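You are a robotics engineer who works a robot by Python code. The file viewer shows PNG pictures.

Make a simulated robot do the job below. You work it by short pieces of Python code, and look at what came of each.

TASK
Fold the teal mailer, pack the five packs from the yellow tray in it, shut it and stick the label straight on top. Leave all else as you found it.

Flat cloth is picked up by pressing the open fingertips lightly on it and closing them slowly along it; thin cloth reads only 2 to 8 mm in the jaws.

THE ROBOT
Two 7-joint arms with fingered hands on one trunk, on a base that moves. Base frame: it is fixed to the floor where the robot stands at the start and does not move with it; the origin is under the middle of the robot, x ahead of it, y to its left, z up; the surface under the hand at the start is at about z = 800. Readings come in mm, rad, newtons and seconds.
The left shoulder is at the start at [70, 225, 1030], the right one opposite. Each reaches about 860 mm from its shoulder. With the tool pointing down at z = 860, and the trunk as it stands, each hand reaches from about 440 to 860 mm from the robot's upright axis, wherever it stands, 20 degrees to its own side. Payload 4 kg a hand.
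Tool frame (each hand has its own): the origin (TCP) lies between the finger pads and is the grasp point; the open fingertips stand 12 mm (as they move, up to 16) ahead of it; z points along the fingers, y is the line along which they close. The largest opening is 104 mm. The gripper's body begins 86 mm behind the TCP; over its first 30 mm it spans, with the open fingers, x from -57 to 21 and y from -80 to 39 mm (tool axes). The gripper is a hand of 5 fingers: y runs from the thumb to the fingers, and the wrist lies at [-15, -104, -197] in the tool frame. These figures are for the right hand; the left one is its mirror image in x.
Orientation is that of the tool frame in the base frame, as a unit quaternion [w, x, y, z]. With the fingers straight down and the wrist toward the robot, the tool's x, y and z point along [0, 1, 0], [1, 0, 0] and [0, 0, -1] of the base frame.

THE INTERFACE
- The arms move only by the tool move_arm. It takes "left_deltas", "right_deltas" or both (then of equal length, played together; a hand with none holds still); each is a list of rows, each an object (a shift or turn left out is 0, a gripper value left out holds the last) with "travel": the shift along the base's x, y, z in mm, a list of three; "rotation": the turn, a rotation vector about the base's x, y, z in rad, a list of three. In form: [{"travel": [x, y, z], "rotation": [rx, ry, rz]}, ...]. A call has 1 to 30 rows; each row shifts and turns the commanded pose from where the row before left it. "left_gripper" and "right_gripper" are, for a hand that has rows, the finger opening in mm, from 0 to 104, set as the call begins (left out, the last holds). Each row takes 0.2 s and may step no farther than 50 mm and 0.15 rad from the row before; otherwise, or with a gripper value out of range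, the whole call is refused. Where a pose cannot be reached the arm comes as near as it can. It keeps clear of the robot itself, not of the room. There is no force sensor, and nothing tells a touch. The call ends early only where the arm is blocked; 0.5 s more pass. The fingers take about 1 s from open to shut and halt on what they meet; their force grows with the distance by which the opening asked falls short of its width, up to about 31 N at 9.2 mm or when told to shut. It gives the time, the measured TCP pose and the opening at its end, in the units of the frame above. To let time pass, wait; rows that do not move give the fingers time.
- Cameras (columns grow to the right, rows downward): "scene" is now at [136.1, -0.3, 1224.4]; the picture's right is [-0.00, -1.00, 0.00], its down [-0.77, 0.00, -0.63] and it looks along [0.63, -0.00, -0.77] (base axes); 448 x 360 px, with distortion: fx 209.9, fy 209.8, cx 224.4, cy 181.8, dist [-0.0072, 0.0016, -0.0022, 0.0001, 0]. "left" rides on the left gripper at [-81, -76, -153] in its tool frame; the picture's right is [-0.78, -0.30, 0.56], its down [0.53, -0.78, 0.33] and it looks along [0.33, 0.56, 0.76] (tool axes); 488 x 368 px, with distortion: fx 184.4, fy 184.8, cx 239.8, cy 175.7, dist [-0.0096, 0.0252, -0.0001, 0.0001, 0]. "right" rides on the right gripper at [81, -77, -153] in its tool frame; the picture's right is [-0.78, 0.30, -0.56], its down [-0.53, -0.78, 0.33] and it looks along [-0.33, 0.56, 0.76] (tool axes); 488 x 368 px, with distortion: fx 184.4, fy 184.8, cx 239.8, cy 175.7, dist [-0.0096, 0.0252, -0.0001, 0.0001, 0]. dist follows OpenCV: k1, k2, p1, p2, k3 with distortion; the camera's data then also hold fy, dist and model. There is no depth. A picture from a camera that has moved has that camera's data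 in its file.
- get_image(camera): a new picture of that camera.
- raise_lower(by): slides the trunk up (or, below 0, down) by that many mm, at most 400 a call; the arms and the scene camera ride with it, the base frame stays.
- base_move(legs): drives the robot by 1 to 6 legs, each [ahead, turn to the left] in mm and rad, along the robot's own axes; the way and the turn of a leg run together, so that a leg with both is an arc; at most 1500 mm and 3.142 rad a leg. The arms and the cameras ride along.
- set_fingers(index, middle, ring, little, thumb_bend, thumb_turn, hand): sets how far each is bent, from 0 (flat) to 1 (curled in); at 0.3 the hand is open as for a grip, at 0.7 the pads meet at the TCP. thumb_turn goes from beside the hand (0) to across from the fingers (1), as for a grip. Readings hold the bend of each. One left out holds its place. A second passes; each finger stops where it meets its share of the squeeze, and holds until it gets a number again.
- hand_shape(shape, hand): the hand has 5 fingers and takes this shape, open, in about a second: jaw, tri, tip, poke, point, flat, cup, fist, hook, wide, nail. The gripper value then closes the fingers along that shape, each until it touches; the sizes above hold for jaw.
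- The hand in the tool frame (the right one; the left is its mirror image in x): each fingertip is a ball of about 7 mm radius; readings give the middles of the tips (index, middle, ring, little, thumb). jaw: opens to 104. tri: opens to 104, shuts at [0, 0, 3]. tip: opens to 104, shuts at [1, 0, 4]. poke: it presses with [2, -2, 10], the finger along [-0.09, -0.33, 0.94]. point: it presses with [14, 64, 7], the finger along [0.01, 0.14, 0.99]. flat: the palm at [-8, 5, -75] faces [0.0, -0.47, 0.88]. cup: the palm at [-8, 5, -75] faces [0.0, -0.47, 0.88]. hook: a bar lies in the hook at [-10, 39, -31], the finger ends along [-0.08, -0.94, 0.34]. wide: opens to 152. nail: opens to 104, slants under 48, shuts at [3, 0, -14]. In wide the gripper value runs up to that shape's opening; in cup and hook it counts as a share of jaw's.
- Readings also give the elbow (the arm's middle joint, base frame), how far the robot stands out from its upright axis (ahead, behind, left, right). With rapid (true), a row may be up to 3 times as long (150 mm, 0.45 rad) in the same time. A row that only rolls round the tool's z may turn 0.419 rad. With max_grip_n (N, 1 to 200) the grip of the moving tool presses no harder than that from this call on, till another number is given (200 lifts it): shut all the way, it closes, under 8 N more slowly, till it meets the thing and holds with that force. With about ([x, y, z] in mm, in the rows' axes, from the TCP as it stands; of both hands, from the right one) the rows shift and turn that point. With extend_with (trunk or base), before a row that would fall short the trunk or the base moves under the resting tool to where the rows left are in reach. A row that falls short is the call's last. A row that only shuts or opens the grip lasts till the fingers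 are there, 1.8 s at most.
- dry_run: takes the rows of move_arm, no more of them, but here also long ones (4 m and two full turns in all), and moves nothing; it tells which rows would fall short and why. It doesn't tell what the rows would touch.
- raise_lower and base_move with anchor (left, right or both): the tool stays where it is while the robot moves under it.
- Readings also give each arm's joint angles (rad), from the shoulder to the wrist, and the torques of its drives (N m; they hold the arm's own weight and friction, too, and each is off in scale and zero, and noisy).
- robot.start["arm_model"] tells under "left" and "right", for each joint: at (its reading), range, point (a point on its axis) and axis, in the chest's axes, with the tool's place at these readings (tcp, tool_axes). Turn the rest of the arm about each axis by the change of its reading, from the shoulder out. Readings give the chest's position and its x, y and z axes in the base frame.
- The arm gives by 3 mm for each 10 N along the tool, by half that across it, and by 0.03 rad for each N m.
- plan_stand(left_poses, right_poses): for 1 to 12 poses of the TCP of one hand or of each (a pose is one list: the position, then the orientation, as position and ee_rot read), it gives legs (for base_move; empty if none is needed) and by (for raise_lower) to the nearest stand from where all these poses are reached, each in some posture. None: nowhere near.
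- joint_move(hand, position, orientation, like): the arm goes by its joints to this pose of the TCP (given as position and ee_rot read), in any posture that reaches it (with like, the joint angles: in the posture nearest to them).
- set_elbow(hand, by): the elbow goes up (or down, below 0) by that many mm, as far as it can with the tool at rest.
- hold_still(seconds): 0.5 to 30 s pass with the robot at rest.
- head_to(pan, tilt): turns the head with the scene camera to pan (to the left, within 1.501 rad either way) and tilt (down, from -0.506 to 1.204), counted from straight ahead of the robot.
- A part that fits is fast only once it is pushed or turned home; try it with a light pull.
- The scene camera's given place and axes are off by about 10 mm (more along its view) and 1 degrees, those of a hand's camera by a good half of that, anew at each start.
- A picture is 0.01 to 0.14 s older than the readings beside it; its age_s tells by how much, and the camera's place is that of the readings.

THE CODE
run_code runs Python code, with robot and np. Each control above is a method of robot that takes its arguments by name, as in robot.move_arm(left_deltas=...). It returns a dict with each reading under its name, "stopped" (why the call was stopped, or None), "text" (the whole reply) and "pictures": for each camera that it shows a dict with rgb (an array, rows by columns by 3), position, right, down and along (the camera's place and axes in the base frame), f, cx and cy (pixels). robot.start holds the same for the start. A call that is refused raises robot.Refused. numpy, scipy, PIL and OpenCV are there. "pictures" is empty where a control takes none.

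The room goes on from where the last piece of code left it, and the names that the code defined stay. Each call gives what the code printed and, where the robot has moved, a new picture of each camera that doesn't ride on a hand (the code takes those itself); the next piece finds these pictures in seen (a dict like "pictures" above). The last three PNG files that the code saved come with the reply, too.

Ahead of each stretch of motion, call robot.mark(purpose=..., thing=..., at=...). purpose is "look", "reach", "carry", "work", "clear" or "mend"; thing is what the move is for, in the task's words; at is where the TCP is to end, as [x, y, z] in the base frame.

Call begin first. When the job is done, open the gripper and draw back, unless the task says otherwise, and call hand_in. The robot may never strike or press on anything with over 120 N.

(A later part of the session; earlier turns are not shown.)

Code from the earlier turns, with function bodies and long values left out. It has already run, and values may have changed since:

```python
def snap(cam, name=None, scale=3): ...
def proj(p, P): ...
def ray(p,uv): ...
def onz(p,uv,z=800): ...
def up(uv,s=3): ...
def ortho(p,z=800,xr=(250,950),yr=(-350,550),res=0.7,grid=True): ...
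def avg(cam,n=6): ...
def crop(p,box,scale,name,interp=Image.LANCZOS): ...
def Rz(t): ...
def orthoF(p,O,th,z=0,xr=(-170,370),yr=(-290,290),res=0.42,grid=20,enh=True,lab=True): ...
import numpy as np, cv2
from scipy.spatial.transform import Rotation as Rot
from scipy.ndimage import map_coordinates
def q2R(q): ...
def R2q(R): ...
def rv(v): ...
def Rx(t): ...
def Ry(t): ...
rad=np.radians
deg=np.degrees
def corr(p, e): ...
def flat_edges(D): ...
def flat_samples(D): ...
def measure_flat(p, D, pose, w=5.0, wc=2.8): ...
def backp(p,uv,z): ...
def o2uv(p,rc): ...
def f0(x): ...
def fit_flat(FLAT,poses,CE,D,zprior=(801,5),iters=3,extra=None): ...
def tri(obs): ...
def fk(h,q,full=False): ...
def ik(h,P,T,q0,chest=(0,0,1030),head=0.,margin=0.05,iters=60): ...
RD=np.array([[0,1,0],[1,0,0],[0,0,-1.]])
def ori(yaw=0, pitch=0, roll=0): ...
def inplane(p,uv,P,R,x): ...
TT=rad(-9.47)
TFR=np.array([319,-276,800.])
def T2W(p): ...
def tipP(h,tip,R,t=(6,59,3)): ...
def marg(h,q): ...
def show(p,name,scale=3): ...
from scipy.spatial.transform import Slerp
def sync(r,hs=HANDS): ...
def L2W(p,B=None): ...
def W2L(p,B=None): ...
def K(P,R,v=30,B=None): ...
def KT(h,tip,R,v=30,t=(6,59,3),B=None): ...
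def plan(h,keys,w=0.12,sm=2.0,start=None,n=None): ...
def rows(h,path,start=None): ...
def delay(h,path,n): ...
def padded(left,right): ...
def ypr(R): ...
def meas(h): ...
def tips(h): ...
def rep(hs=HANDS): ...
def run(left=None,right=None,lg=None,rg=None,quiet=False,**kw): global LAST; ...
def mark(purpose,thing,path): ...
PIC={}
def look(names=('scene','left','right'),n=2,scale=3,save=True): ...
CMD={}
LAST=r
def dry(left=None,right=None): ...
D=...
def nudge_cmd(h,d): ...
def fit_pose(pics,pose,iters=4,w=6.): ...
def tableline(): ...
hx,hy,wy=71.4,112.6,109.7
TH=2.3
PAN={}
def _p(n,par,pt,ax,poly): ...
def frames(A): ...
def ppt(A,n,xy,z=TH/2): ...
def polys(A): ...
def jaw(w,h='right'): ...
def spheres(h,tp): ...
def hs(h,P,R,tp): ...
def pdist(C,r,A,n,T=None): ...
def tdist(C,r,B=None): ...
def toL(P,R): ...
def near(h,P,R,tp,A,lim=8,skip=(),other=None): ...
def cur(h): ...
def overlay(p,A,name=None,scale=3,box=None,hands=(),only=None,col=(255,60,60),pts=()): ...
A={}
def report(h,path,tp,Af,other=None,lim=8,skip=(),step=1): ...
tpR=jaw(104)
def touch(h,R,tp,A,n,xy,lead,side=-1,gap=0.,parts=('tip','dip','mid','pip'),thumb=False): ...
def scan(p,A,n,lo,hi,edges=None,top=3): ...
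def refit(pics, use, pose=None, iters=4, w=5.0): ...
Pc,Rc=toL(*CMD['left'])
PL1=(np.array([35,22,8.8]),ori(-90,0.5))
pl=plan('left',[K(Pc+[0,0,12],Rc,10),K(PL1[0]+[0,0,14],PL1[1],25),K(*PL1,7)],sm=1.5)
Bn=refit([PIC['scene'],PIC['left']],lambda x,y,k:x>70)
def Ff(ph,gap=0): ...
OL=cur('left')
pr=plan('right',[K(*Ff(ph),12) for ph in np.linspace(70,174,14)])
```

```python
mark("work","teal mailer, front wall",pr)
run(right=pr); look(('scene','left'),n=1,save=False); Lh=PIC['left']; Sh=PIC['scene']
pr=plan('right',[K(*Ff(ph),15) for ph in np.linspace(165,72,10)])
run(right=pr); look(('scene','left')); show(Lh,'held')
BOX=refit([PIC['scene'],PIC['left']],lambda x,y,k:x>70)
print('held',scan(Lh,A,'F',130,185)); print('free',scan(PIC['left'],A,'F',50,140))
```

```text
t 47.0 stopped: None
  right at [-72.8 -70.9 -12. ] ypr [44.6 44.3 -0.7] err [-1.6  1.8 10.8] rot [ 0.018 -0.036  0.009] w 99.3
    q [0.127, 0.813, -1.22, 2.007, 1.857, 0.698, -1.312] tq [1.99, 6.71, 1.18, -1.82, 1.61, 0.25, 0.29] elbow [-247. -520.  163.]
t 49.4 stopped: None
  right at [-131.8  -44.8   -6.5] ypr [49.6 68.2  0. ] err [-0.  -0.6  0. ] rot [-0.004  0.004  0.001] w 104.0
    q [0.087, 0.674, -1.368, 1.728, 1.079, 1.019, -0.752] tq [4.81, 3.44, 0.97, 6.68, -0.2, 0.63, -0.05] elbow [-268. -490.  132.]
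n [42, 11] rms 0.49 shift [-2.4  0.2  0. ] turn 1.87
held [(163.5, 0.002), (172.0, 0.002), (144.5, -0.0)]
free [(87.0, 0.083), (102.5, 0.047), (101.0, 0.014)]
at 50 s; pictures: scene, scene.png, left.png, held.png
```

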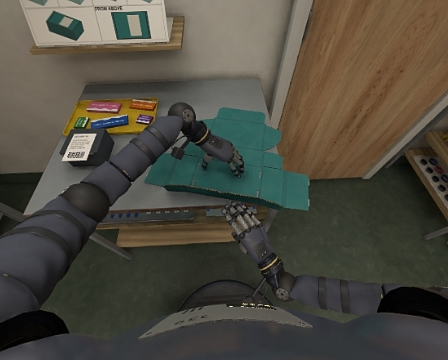

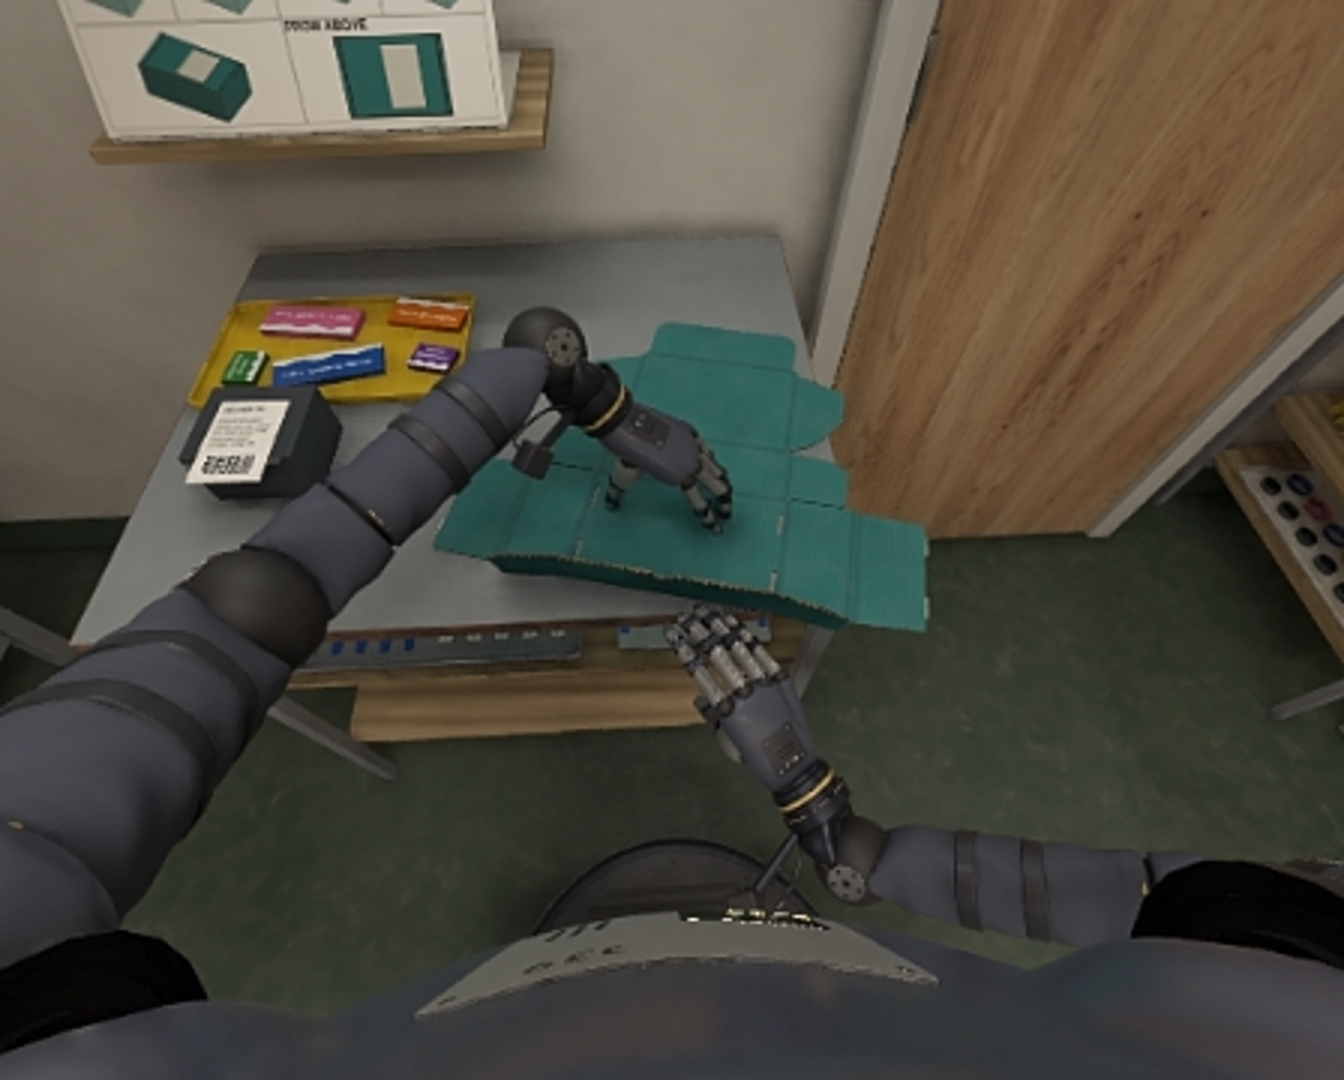

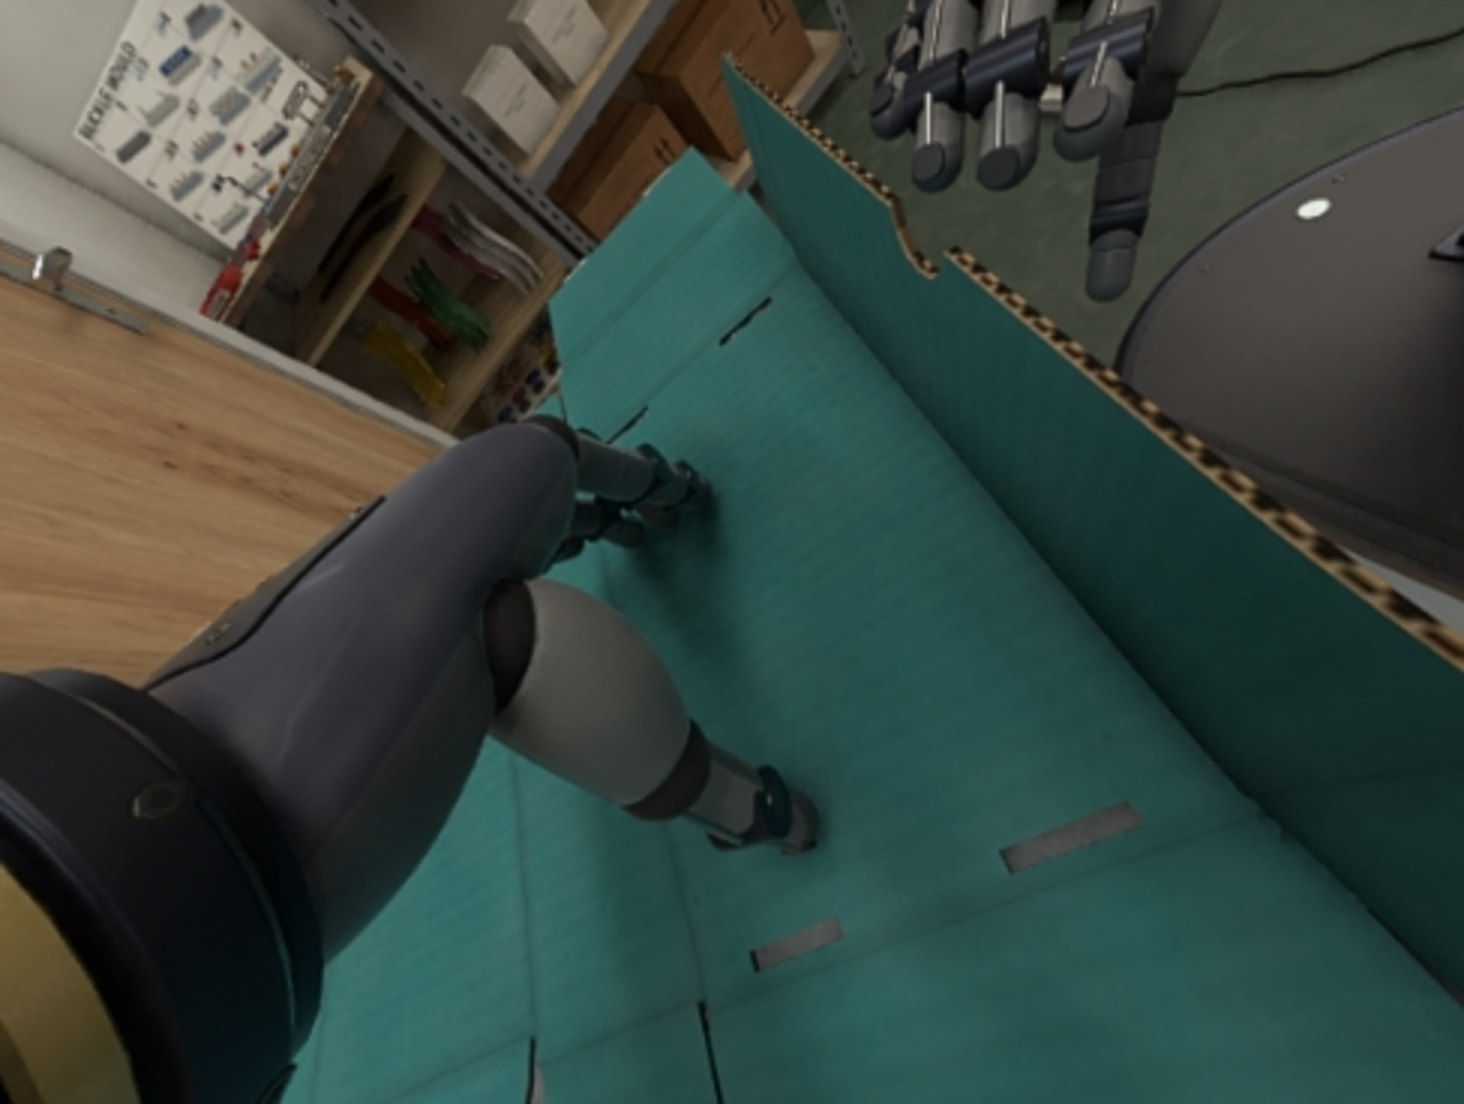

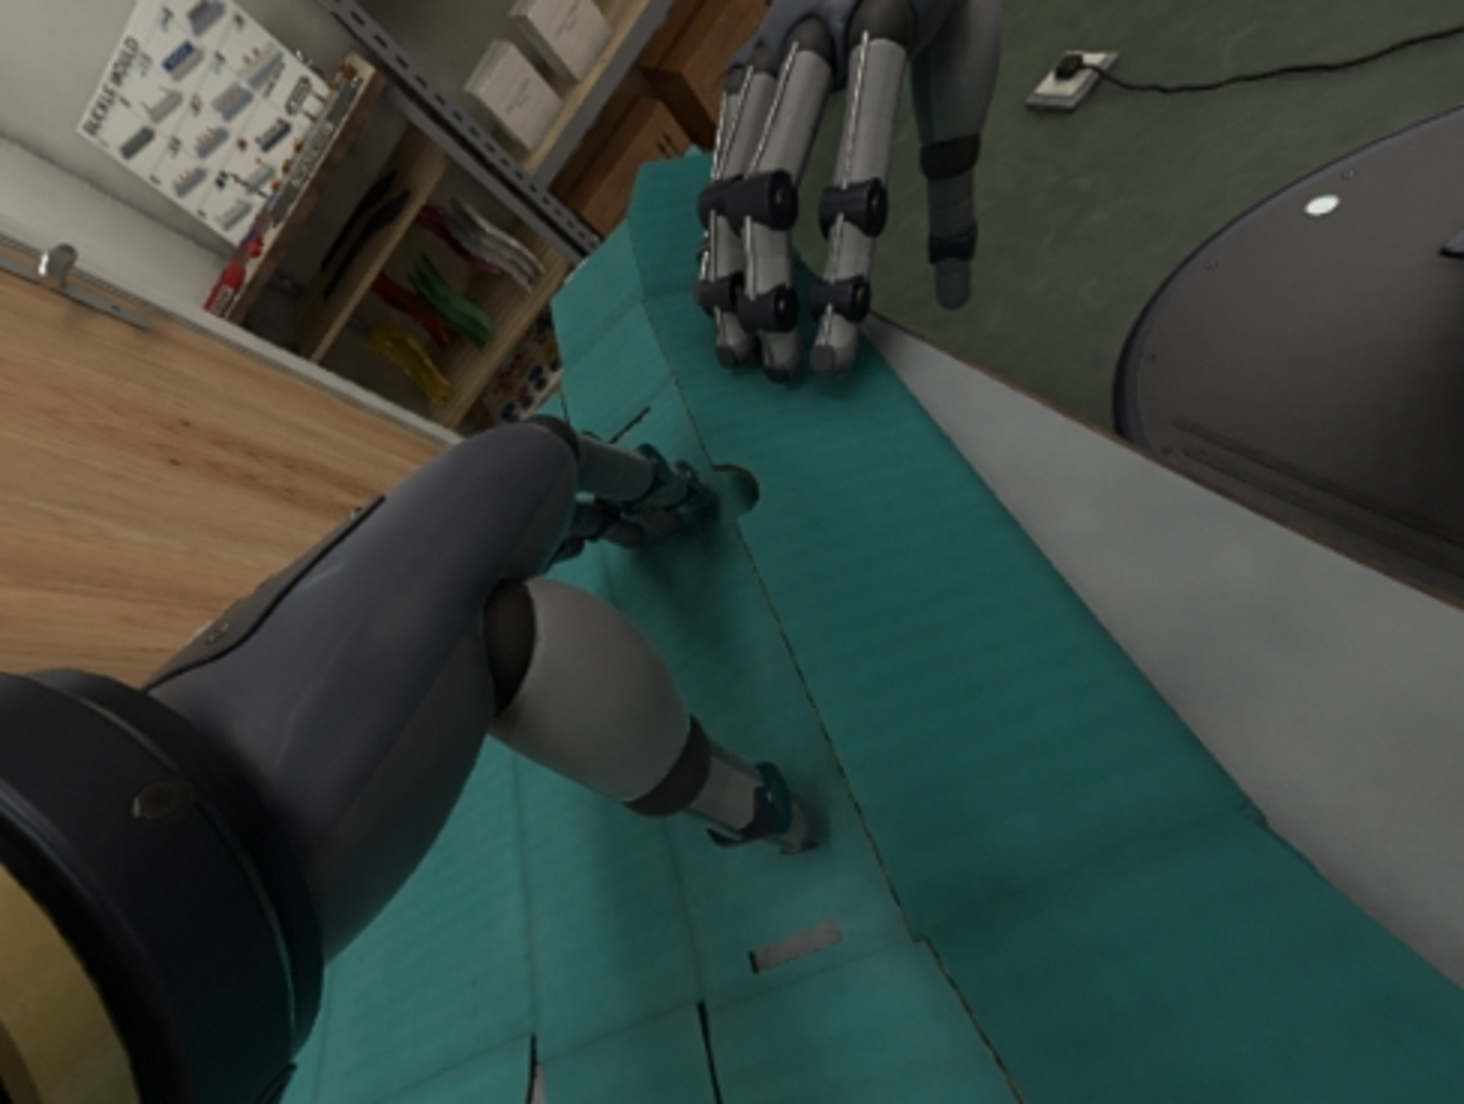

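```python
def tealness(p):
    im=p['rgb'].astype(float); return (im[...,1]-im[...,0])/(im[...,1]+im[...,0]+8)
def coarse(pics,use,span=16,rot=8):
    sm=[q for q in flat_samples(D) if q[0]=='o' and use(*q[1],'o')]; Aa=np.array([q[1] for q in sm]); N=np.array([q[2] for q in sm]); best=[]
    tl=[np.clip(tealness(p),0.05,0.25) for p in pics]
    for dt in np.arange(-rot,rot+.1,1):
        Rr=Rz(BOX[3]+rad(dt))
        for dx in np.arange(-span,span+.1,2):
            for dy in np.arange(-span,span+.1,2):
                o=L2W((dx,dy,2.2)); sc=0
                for p,t in zip(pics,tl):
                    for sg in (1,-1):
                        uv=np.nan_to_num(proj(p,np.c_[Aa-sg*3*N,np.zeros(len(Aa))]@Rr.T+o),nan=-9); sc+=sg*map_coordinates(t,[uv[:,1],uv[:,0]],order=1,cval=0.1).sum()
                best.append((sc,dx,dy,dt))
    sc,dx,dy,dt=max(best); print('coarse',dx,dy,dt); return np.r_[L2W((dx,dy,2.2)),BOX[3]+rad(dt)]
u=lambda x,y,k:x>70 or abs(y)>190
BOX=refit([PIC['scene'],PIC['left']],lambda x,y,k:x>-60,coarse([PIC['scene']],u))
print('held',scan(Lh,A,'F',130,185)); print('free',scan(PIC['left'],A,'F',50,140)); print(tableline(),(BOX[:3]-TFR)@Rz(TT),deg(BOX[3]-TT))
A['F']=scan(PIC['left'],A,'F',50,140)[0][0]
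overlay(PIC['left'],A,'left'); overlay(Lh,dict(A,F=150),'held'); overlay(PIC['scene'],A,'scene',6,(140,90,360,280));
```

```text
coarse 12.0 0.0 0.0
n [128, 40] rms 0.27 shift [13.8 -0.6  0. ] turn 0.09
held [(145.0, 0.02), (169.0, 0.017), (157.5, -0.002)]
free [(76.0, 0.088), (92.0, 0.05), (90.5, 0.026)]
[array([ -41., -208.,   -0.]), array([-140.,  180.,   -0.]), array([ 346., -108.,   -0.])] [ 91.367 190.802   0.5  ] -14.362425434763587
at 50 s; pictures: left.png, held.png, scene.png
```

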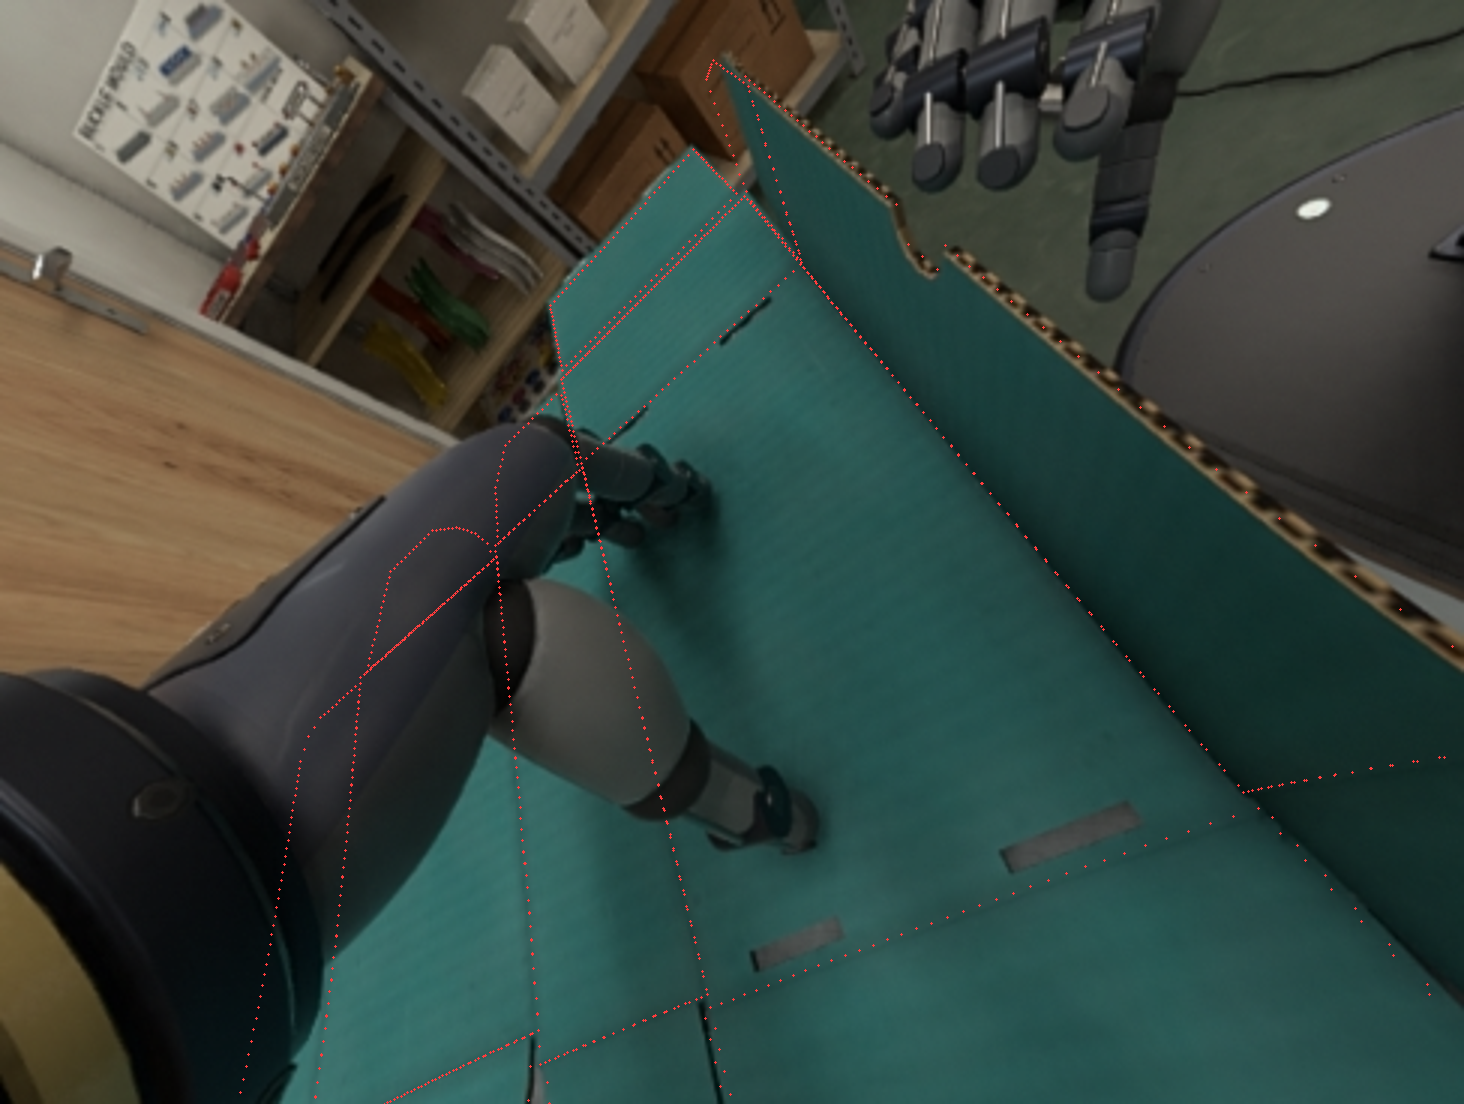

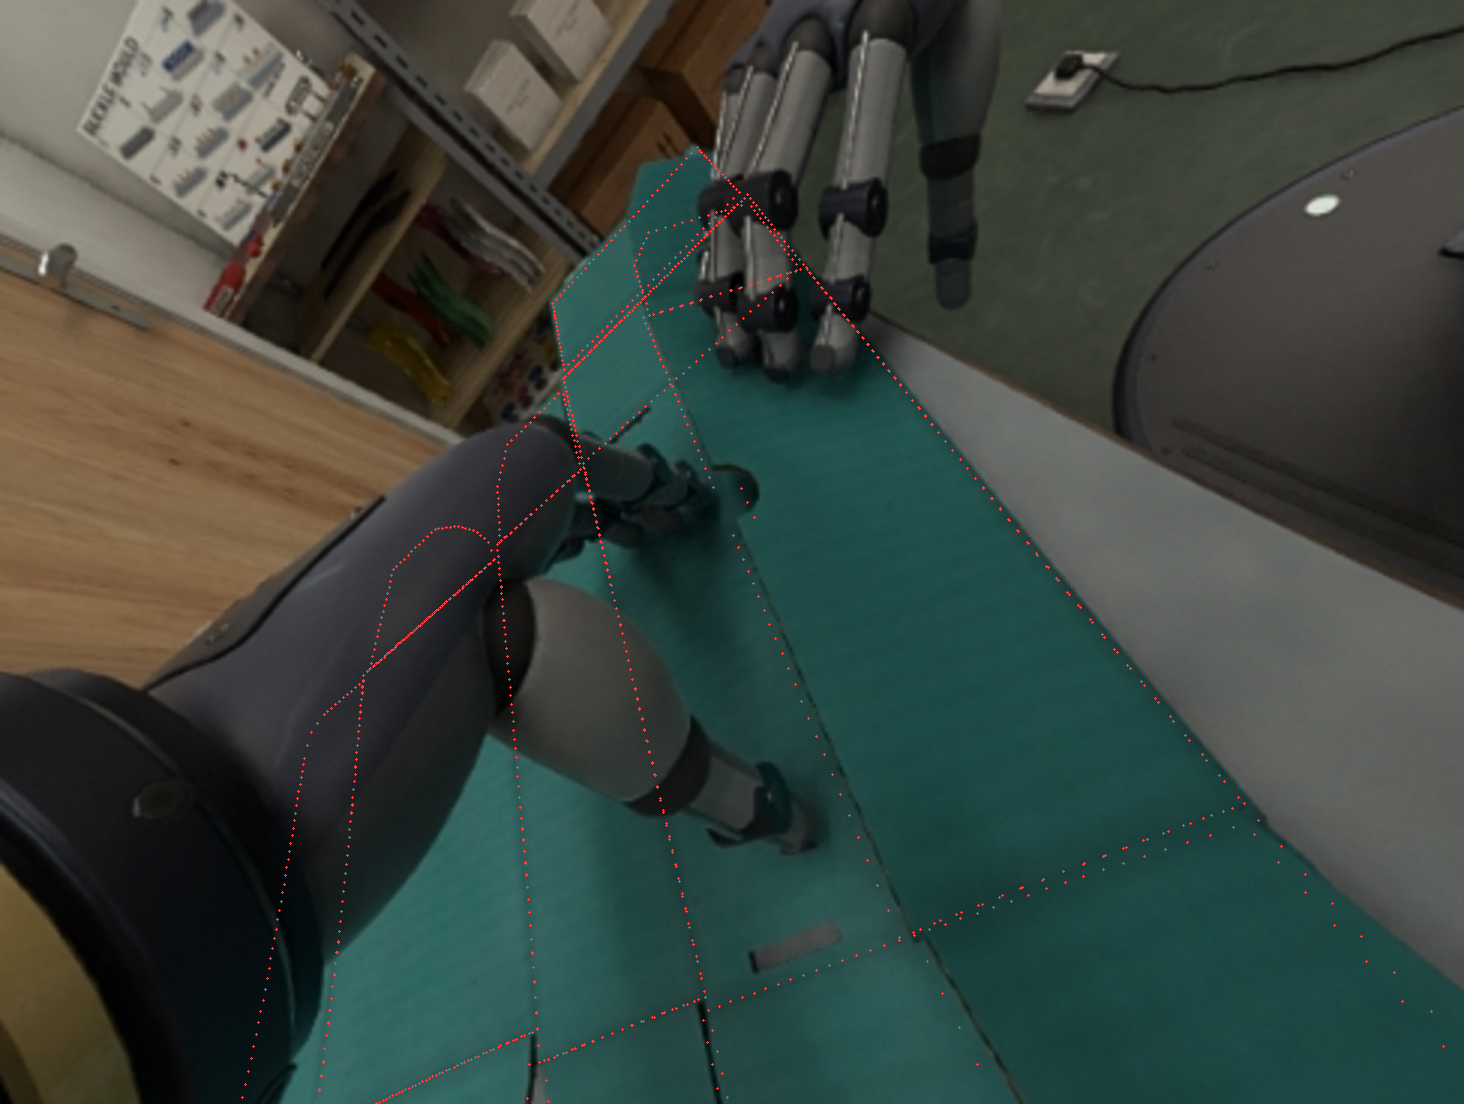

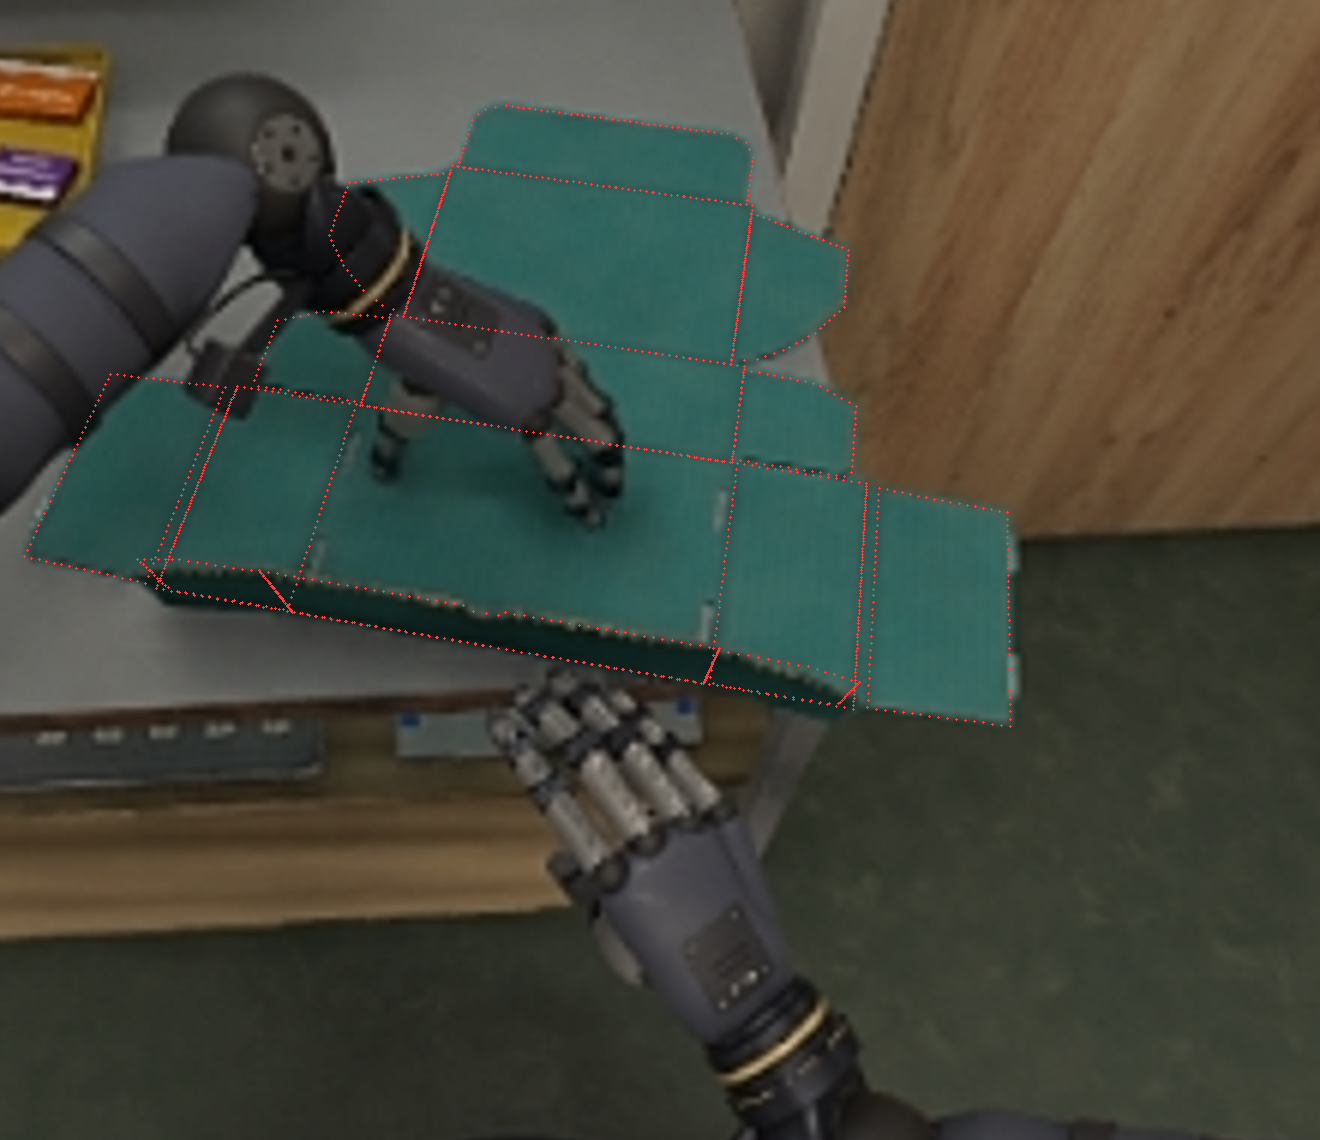

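```python
A.update(F=76,eFL=-6,eFR=-7)
Pc,Rc=toL(*CMD['right'])
pr=plan('right',[K(Pc+[-22,-30,25],ori(52,60),25),K((-140,-240,95),ori(58,35),35),K((-20,-275,80),ori(62,28),35)])
report('right',pr,tpR,A,cur('left'),15)
if dry(right=pr):
    robot.mark(purpose="reach",thing="teal mailer, lid wing (to lift the back wall)",at=[float(x) for x in L2W((190,-230,20)).round()])
    run(right=pr); LAST=robot.hand_shape(shape='flat',hand='right'); print(LAST['right_fingertips'],LAST['right_bend']); look(('scene','right'))
    overlay(PIC['scene'],A,'scene',5,(140,80,448,300),hands=('right',))
```

```text
dry 13 rows: every row is in reach
t 55.4 stopped: None
  right at [ -20.2 -275.6   81.2] ypr [62.1 28.1 -0.1] err [-0.2 -0.6  1.2] rot [ 0.001 -0.003  0.002] w 104.0
    q [0.065, 1.59, -0.773, 2.053, 0.312, 0.283, 0.775] tq [7.1, 12.05, 3.55, 1.5, 0.39, 0.57, 0.04] elbow [-272. -618.  392.]
[[10.6, 92.7, -21.1], [-10.7, 104.4, -16.3], [-32.0, 92.6, -18.8], [-53.4, 72.1, -30.7], [49.1, 52.2, -45.7]] [0.03, 0.01, 0.05, 0.06, 0.32, 0.06]
at 57 s; pictures: scene, right.png, scene.png
```

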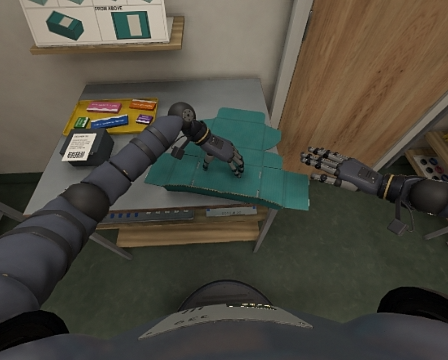

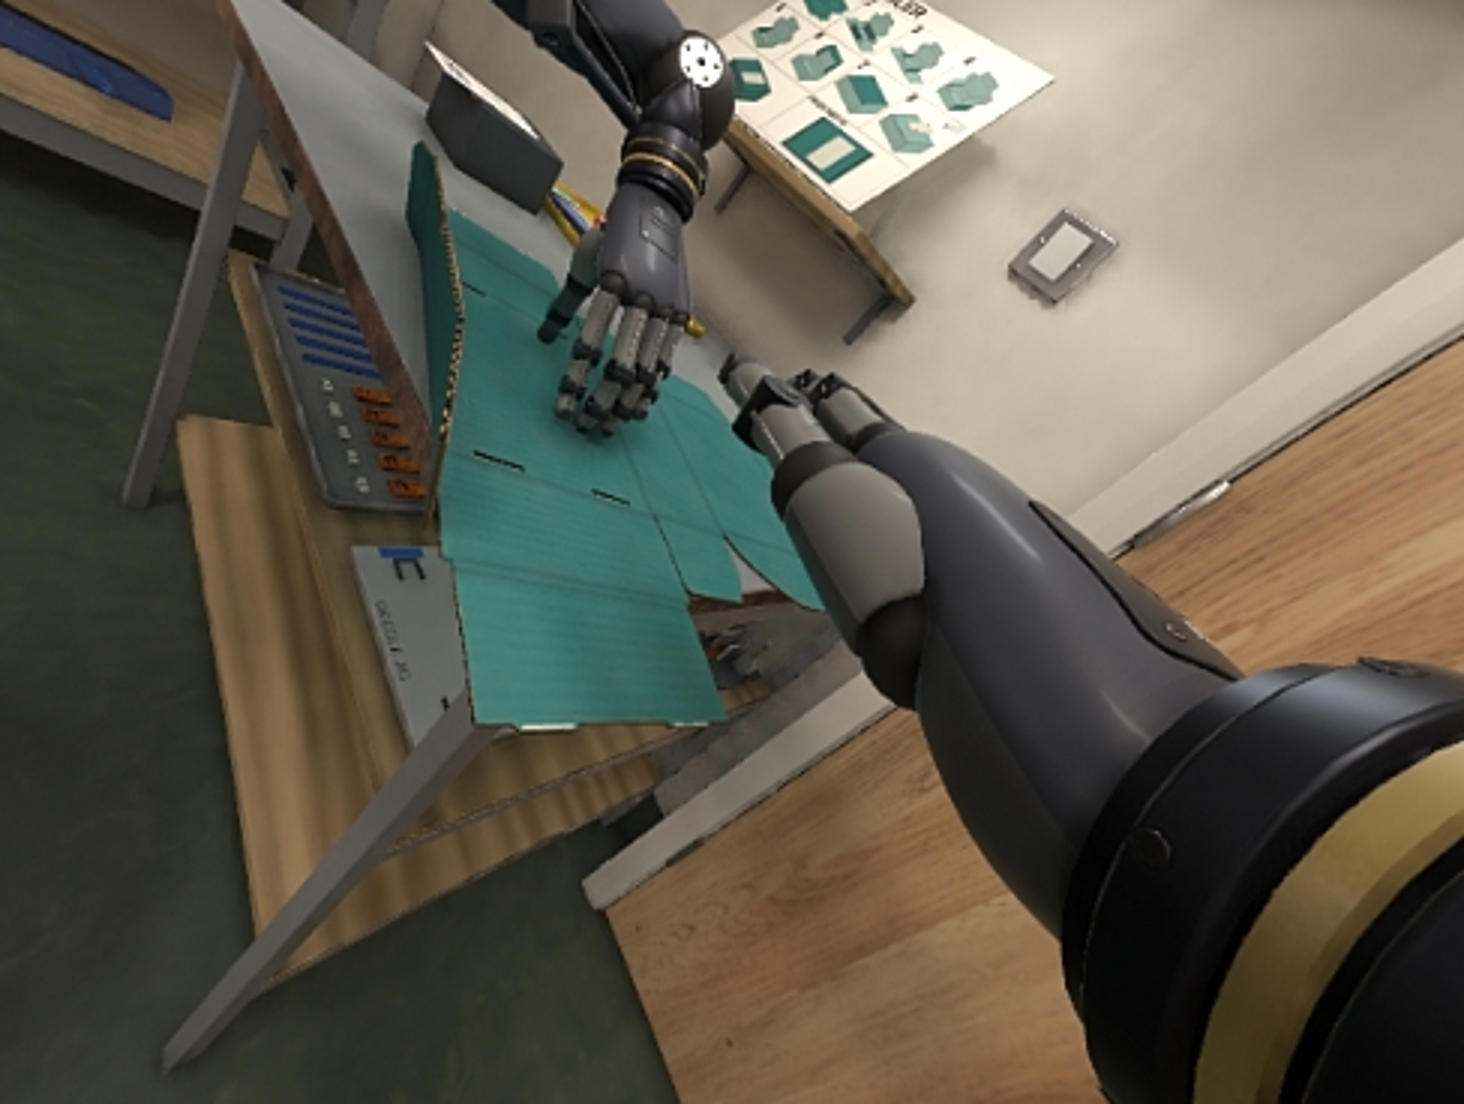

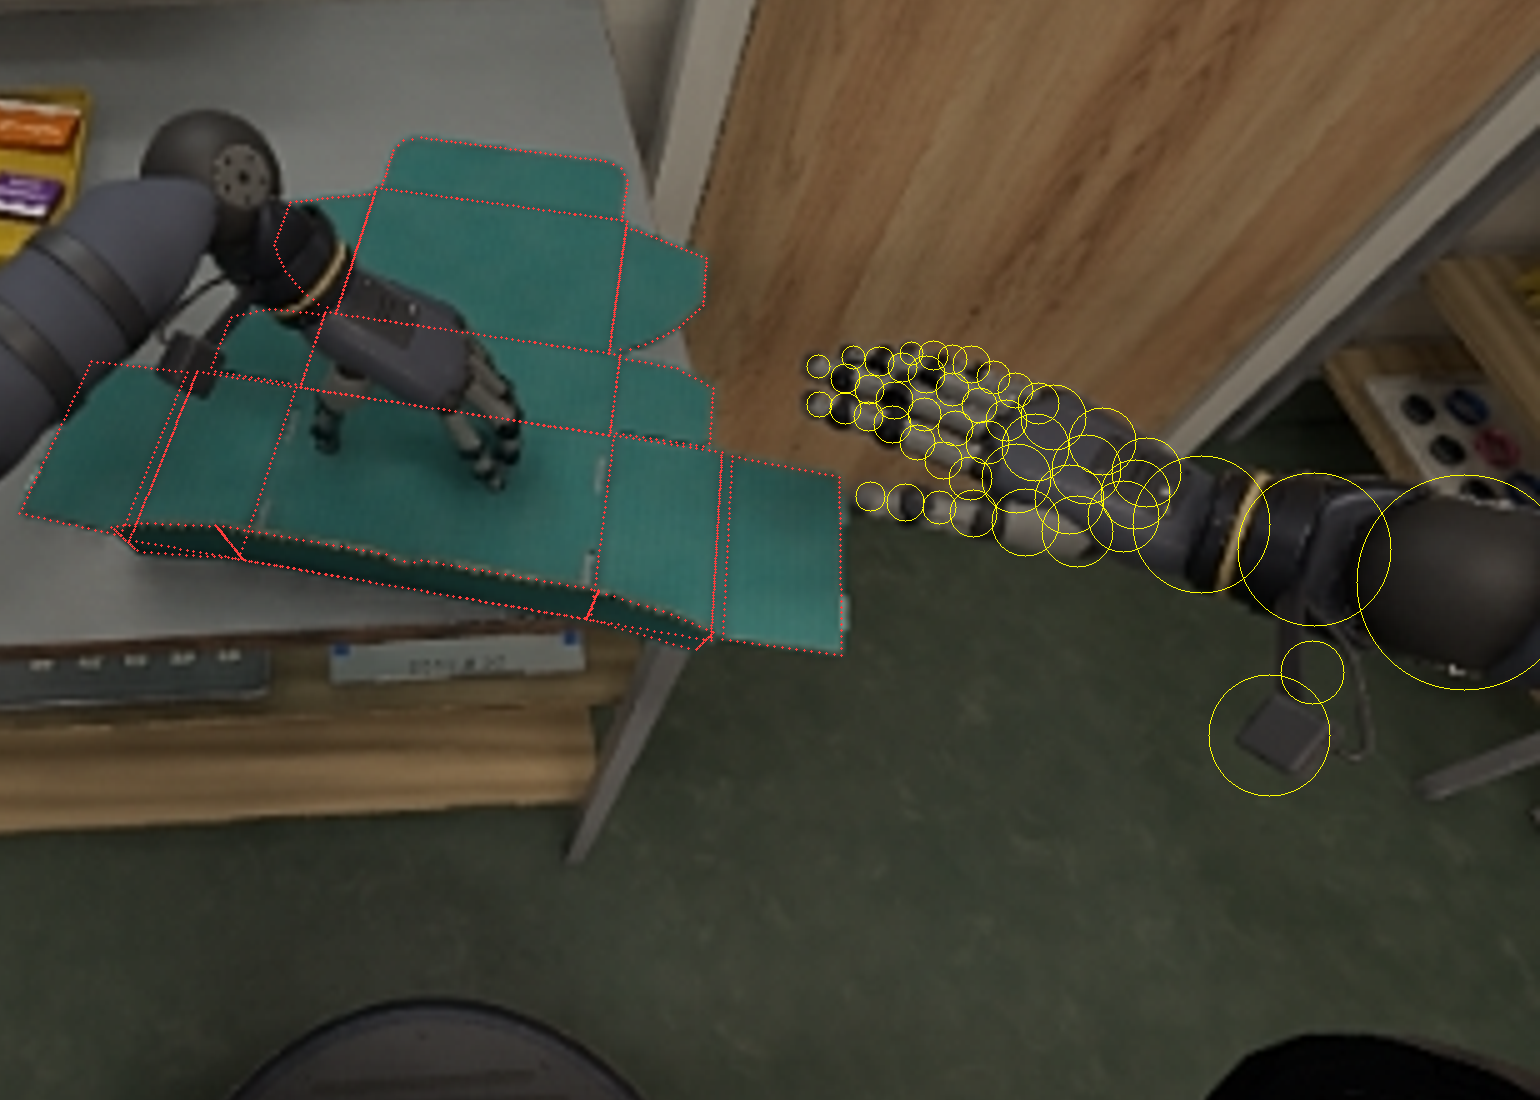

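```python
lib5=r'''
KL={'F':219,'B':219,'lid':203,'tuck':195}
for c_ in 'LR': KL.update({'eF'+c_:68,'eB'+c_:68,'w'+c_:129,'o'+c_:143,'s'+c_:139,'i'+c_:139})
AREA={n:cv2.contourArea(PAN[n][3]) for n in PAN}; CEN={n:np.r_[PAN[n][3].mean(0),TH/2] for n in PAN}
def qsim(h,path,tp,A0,free,MX,panels=None,sub=4,k0=0.25,start=None,verbose=1,lim=6,other=None,ignore=('base',)):
    # frictionless quasi-static guess of the hinge angles along a hand path (box frame fixed)
    a=dict(A0); MX=dict(MX); panels=panels or free; prev=toL(*(start or CMD[h])); ks=np.array([k0*KL[n]/219 for n in free]); res=[]
    tprev=tp(0) if callable(tp) else tp
    for i,(P,R) in enumerate(path):
        Pl,Rl=toL(P,R); tpi=tp(i) if callable(tp) else tp; sl=Slerp([0,1],Rot.from_matrix([prev[1],Rl])); ns=max(sub,int(np.linalg.norm(Pl-prev[0])/3))
        for u in np.linspace(0,1,ns+1)[1:]:
            C,r,nm=hs(h,prev[0]+u*(Pl-prev[0]),sl(u).as_matrix(),np.array(tprev)+u*(np.array(tpi)-tprev)); mx=np.array([MX.get(n,0) for n in free],float)
            def E(x):
                b=dict(a,**dict(zip(free,x))); T=frames(b); d=rad(x-0.52*mx); ex=rad(np.maximum(0,x-mx))
                e=(0.5*ks*d*d-0.5*0.52*ks*ex*ex).sum()
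                e+=sum(AREA[n]*0.45e-6*9.81*(T[n][0]@CEN[n]+T[n][1])[2]*1e-3 for n in PAN)
                e+=1e-3*sum((np.minimum(0,pdist(C,r,b,n,T))**2).sum() for n in panels)*2
                return e*100
            from scipy.optimize import minimize
            x0=np.array([a.get(n,0) for n in free],float)
            s=minimize(E,x0,method='L-BFGS-B',bounds=[(max(v-7,0 if n in('B','oL','oR') else -40),v+7) for v,n in zip(x0,free)],options=dict(maxiter=15,eps=1e-3))
            a.update(zip(free,s.x))
            for n in free: MX[n]=max(MX.get(n,0),a[n])
        prev=(Pl,Rl); tprev=tpi; res.append(dict(a))
        if verbose and (i%verbose==0 or i==len(path)-1): print(i,Pl.round(),{n:int(round(a[n])) for n in free},near(h,Pl,Rl,tpi,a,lim,ignore,other))
    return res,MX
'''
open('lib5.py','w').write(lib5); exec(lib5)
FLATR=np.array(LAST['right_fingertips'])
def orx(yaw,pitch,roll,p0=35):
    # roll about the fingers' own direction (level at pitch p0); roll>0 drops the right hand's thumb side
    return Rz(rad(yaw))@Ry(-rad(pitch-p0))@Rx(-rad(roll))@Ry(-rad(p0))@RD
def KF(k,tip,R,v,tp): return K(np.array(tip,float)-R@tp[k],R,v)
def Bf(ph,y=-65,r=57,gap=0):
    R=orx(np.interp(ph,[35,70,140],[92,100,102]),np.interp(ph,[35,90,140],[33,25,22]),np.interp(ph,[35,60],[8,0]))
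    return touch('right',R,FLATR,dict(A,B=ph),'B',(hx+r,y),4,thumb=True,gap=gap),R
ks=[KF(1,(190,-205,75),orx(66,34,0),35,FLATR),KF(1,(238,-195,5),orx(70,38,0),30,FLATR),KF(1,(241,-178,-15),orx(70,40,0),18,FLATR),KF(1,(241,-153,-15),orx(70,40,0),14,FLATR),
    KF(1,(238,-152,10),orx(70,39,6),14,FLATR),KF(1,(228,-140,66),orx(76,37,40),16,FLATR),KF(1,(205,-45,76),orx(86,35,42),18,FLATR),KF(1,(185,-15,55),orx(90,34,22),16,FLATR)]
ks+=[K(*Bf(ph),12) for ph in (40,50,60,66)]
pr=plan('right',ks); print(len(pr))
res,mx=qsim('right',pr,FLATR,A,['B','lid','wR','eBR'],{},panels=['B','lid','wR','eBR','tuck'],other=cur('left'),ignore=())
print(mx); dry(right=pr)
```

```text
35
0 [ -11. -275.   76.] {'B': 0, 'lid': -5, 'wR': 0, 'eBR': -1} []
1 [  11. -274.   66.] {'B': 0, 'lid': -5, 'wR': 0, 'eBR': -1} []
2 [  43. -274.   51.] {'B': 0, 'lid': -5, 'wR': 0, 'eBR': -1} []
3 [  74. -273.   37.] {'B': 0, 'lid': -5, 'wR': 0, 'eBR': -1} []
4 [ 106. -272.   23.] {'B': 0, 'lid': -5, 'wR': 0, 'eBR': -1} []
5 [ 135. -271.    7.] {'B': 0, 'lid': -5, 'wR': 0, 'eBR': -1} []
6 [ 159. -269.  -13.] {'B': 0, 'lid': -5, 'wR': 0, 'eBR': -1} []
7 [ 177. -265.  -36.] {'B': 0, 'lid': -5, 'wR': 0, 'eBR': -1} []
8 [ 193. -261.  -59.] {'B': 0, 'lid': -5, 'wR': 0, 'eBR': -1} []
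9 [ 203. -253.  -77.] {'B': 0, 'lid': -5, 'wR': 0, 'eBR': -1} []
10 [ 206. -242.  -89.] {'B': 0, 'lid': -5, 'wR': 0, 'eBR': -1} ['wR~tip1 6']
11 [ 207. -229.  -94.] {'B': 0, 'lid': -5, 'wR': 0, 'eBR': -1} ['wR~tip1 -0']
12 [ 208. -219.  -91.] {'B': 0, 'lid': -4, 'wR': 2, 'eBR': -1} ['wR~tip1 -0']
13 [ 209. -216.  -81.] {'B': 0, 'lid': -1, 'wR': 7, 'eBR': -1} ['wR~tip1 -0']
14 [ 213. -217.  -68.] {'B': 0, 'lid': -5, 'wR': 4, 'eBR': -1} ['wR~tip0 -1']
15 [ 219. -218.  -54.] {'B': 0, 'lid': -4, 'wR': 5, 'eBR': -1} []
16 [ 226. -219.  -40.] {'B': 0, 'lid': -4, 'wR': 5, 'eBR': -1} []
17 [ 234. -220.  -26.] {'B': 0, 'lid': -4, 'wR': 5, 'eBR': -1} []
18 [ 241. -220.  -13.] {'B': 0, 'lid': -4, 'wR': 5, 'eBR': -1} []
19 [ 246. -216.   -2.] {'B': 0, 'lid': -4, 'wR': 5, 'eBR': -1} []
20 [ 246. -203.    3.] {'B': 0, 'lid': -4, 'wR': 5, 'eBR': -1} []
21 [ 245. -185.    6.] {'B': 0, 'lid': -4, 'wR': 5, 'eBR': -1} []
22 [ 244. -167.    8.] {'B': 0, 'lid': -4, 'wR': 5, 'eBR': -1} []
23 [ 243. -150.   11.] {'B': 0, 'lid': -4, 'wR': 5, 'eBR': -1} []
24 [ 240. -133.   12.] {'B': 0, 'lid': -4, 'wR': 5, 'eBR': -1} []
25 [ 235. -120.    9.] {'B': 0, 'lid': -4, 'wR': 5, 'eBR': -1} []
26 [ 225. -111.    2.] {'B': 0, 'lid': -4, 'wR': 5, 'eBR': -1} []
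27 [ 214. -102.   -6.] {'B': 0, 'lid': -4, 'wR': 5, 'eBR': -1} []
28 [204. -95. -14.] {'B': 0, 'lid': -4, 'wR': 5, 'eBR': -1} []
29 [194. -89. -20.] {'B': 0, 'lid': -4, 'wR': 5, 'eBR': -1} []
30 [185. -85. -25.] {'B': 0, 'lid': -4, 'wR': 5, 'eBR': -1} []
31 [175. -82. -26.] {'B': 0, 'lid': -4, 'wR': 5, 'eBR': -1} []
32 [165. -81. -22.] {'B': 0, 'lid': -4, 'wR': 5, 'eBR': -1} []
33 [157. -81. -17.] {'B': 0, 'lid': -4, 'wR': 5, 'eBR': -1} []
34 [155. -81. -15.] {'B': 0, 'lid': -4, 'wR': 5, 'eBR': -1} []
{'B': np.float64(1.0214558848182695), 'lid': np.float64(1.924680644948054), 'wR': np.float64(10.506087897931227), 'eBR': 0}
dry 35 rows: right hand would fall short: row 6, 7, 8 (row 6: the arm is stretched; short by 36.0 mm and 0.035 rad; another posture of the arm reaches the last pose; with extend_with the robot looks for a place from which the rows are in reach)
at 57 s; pictures: scene
```

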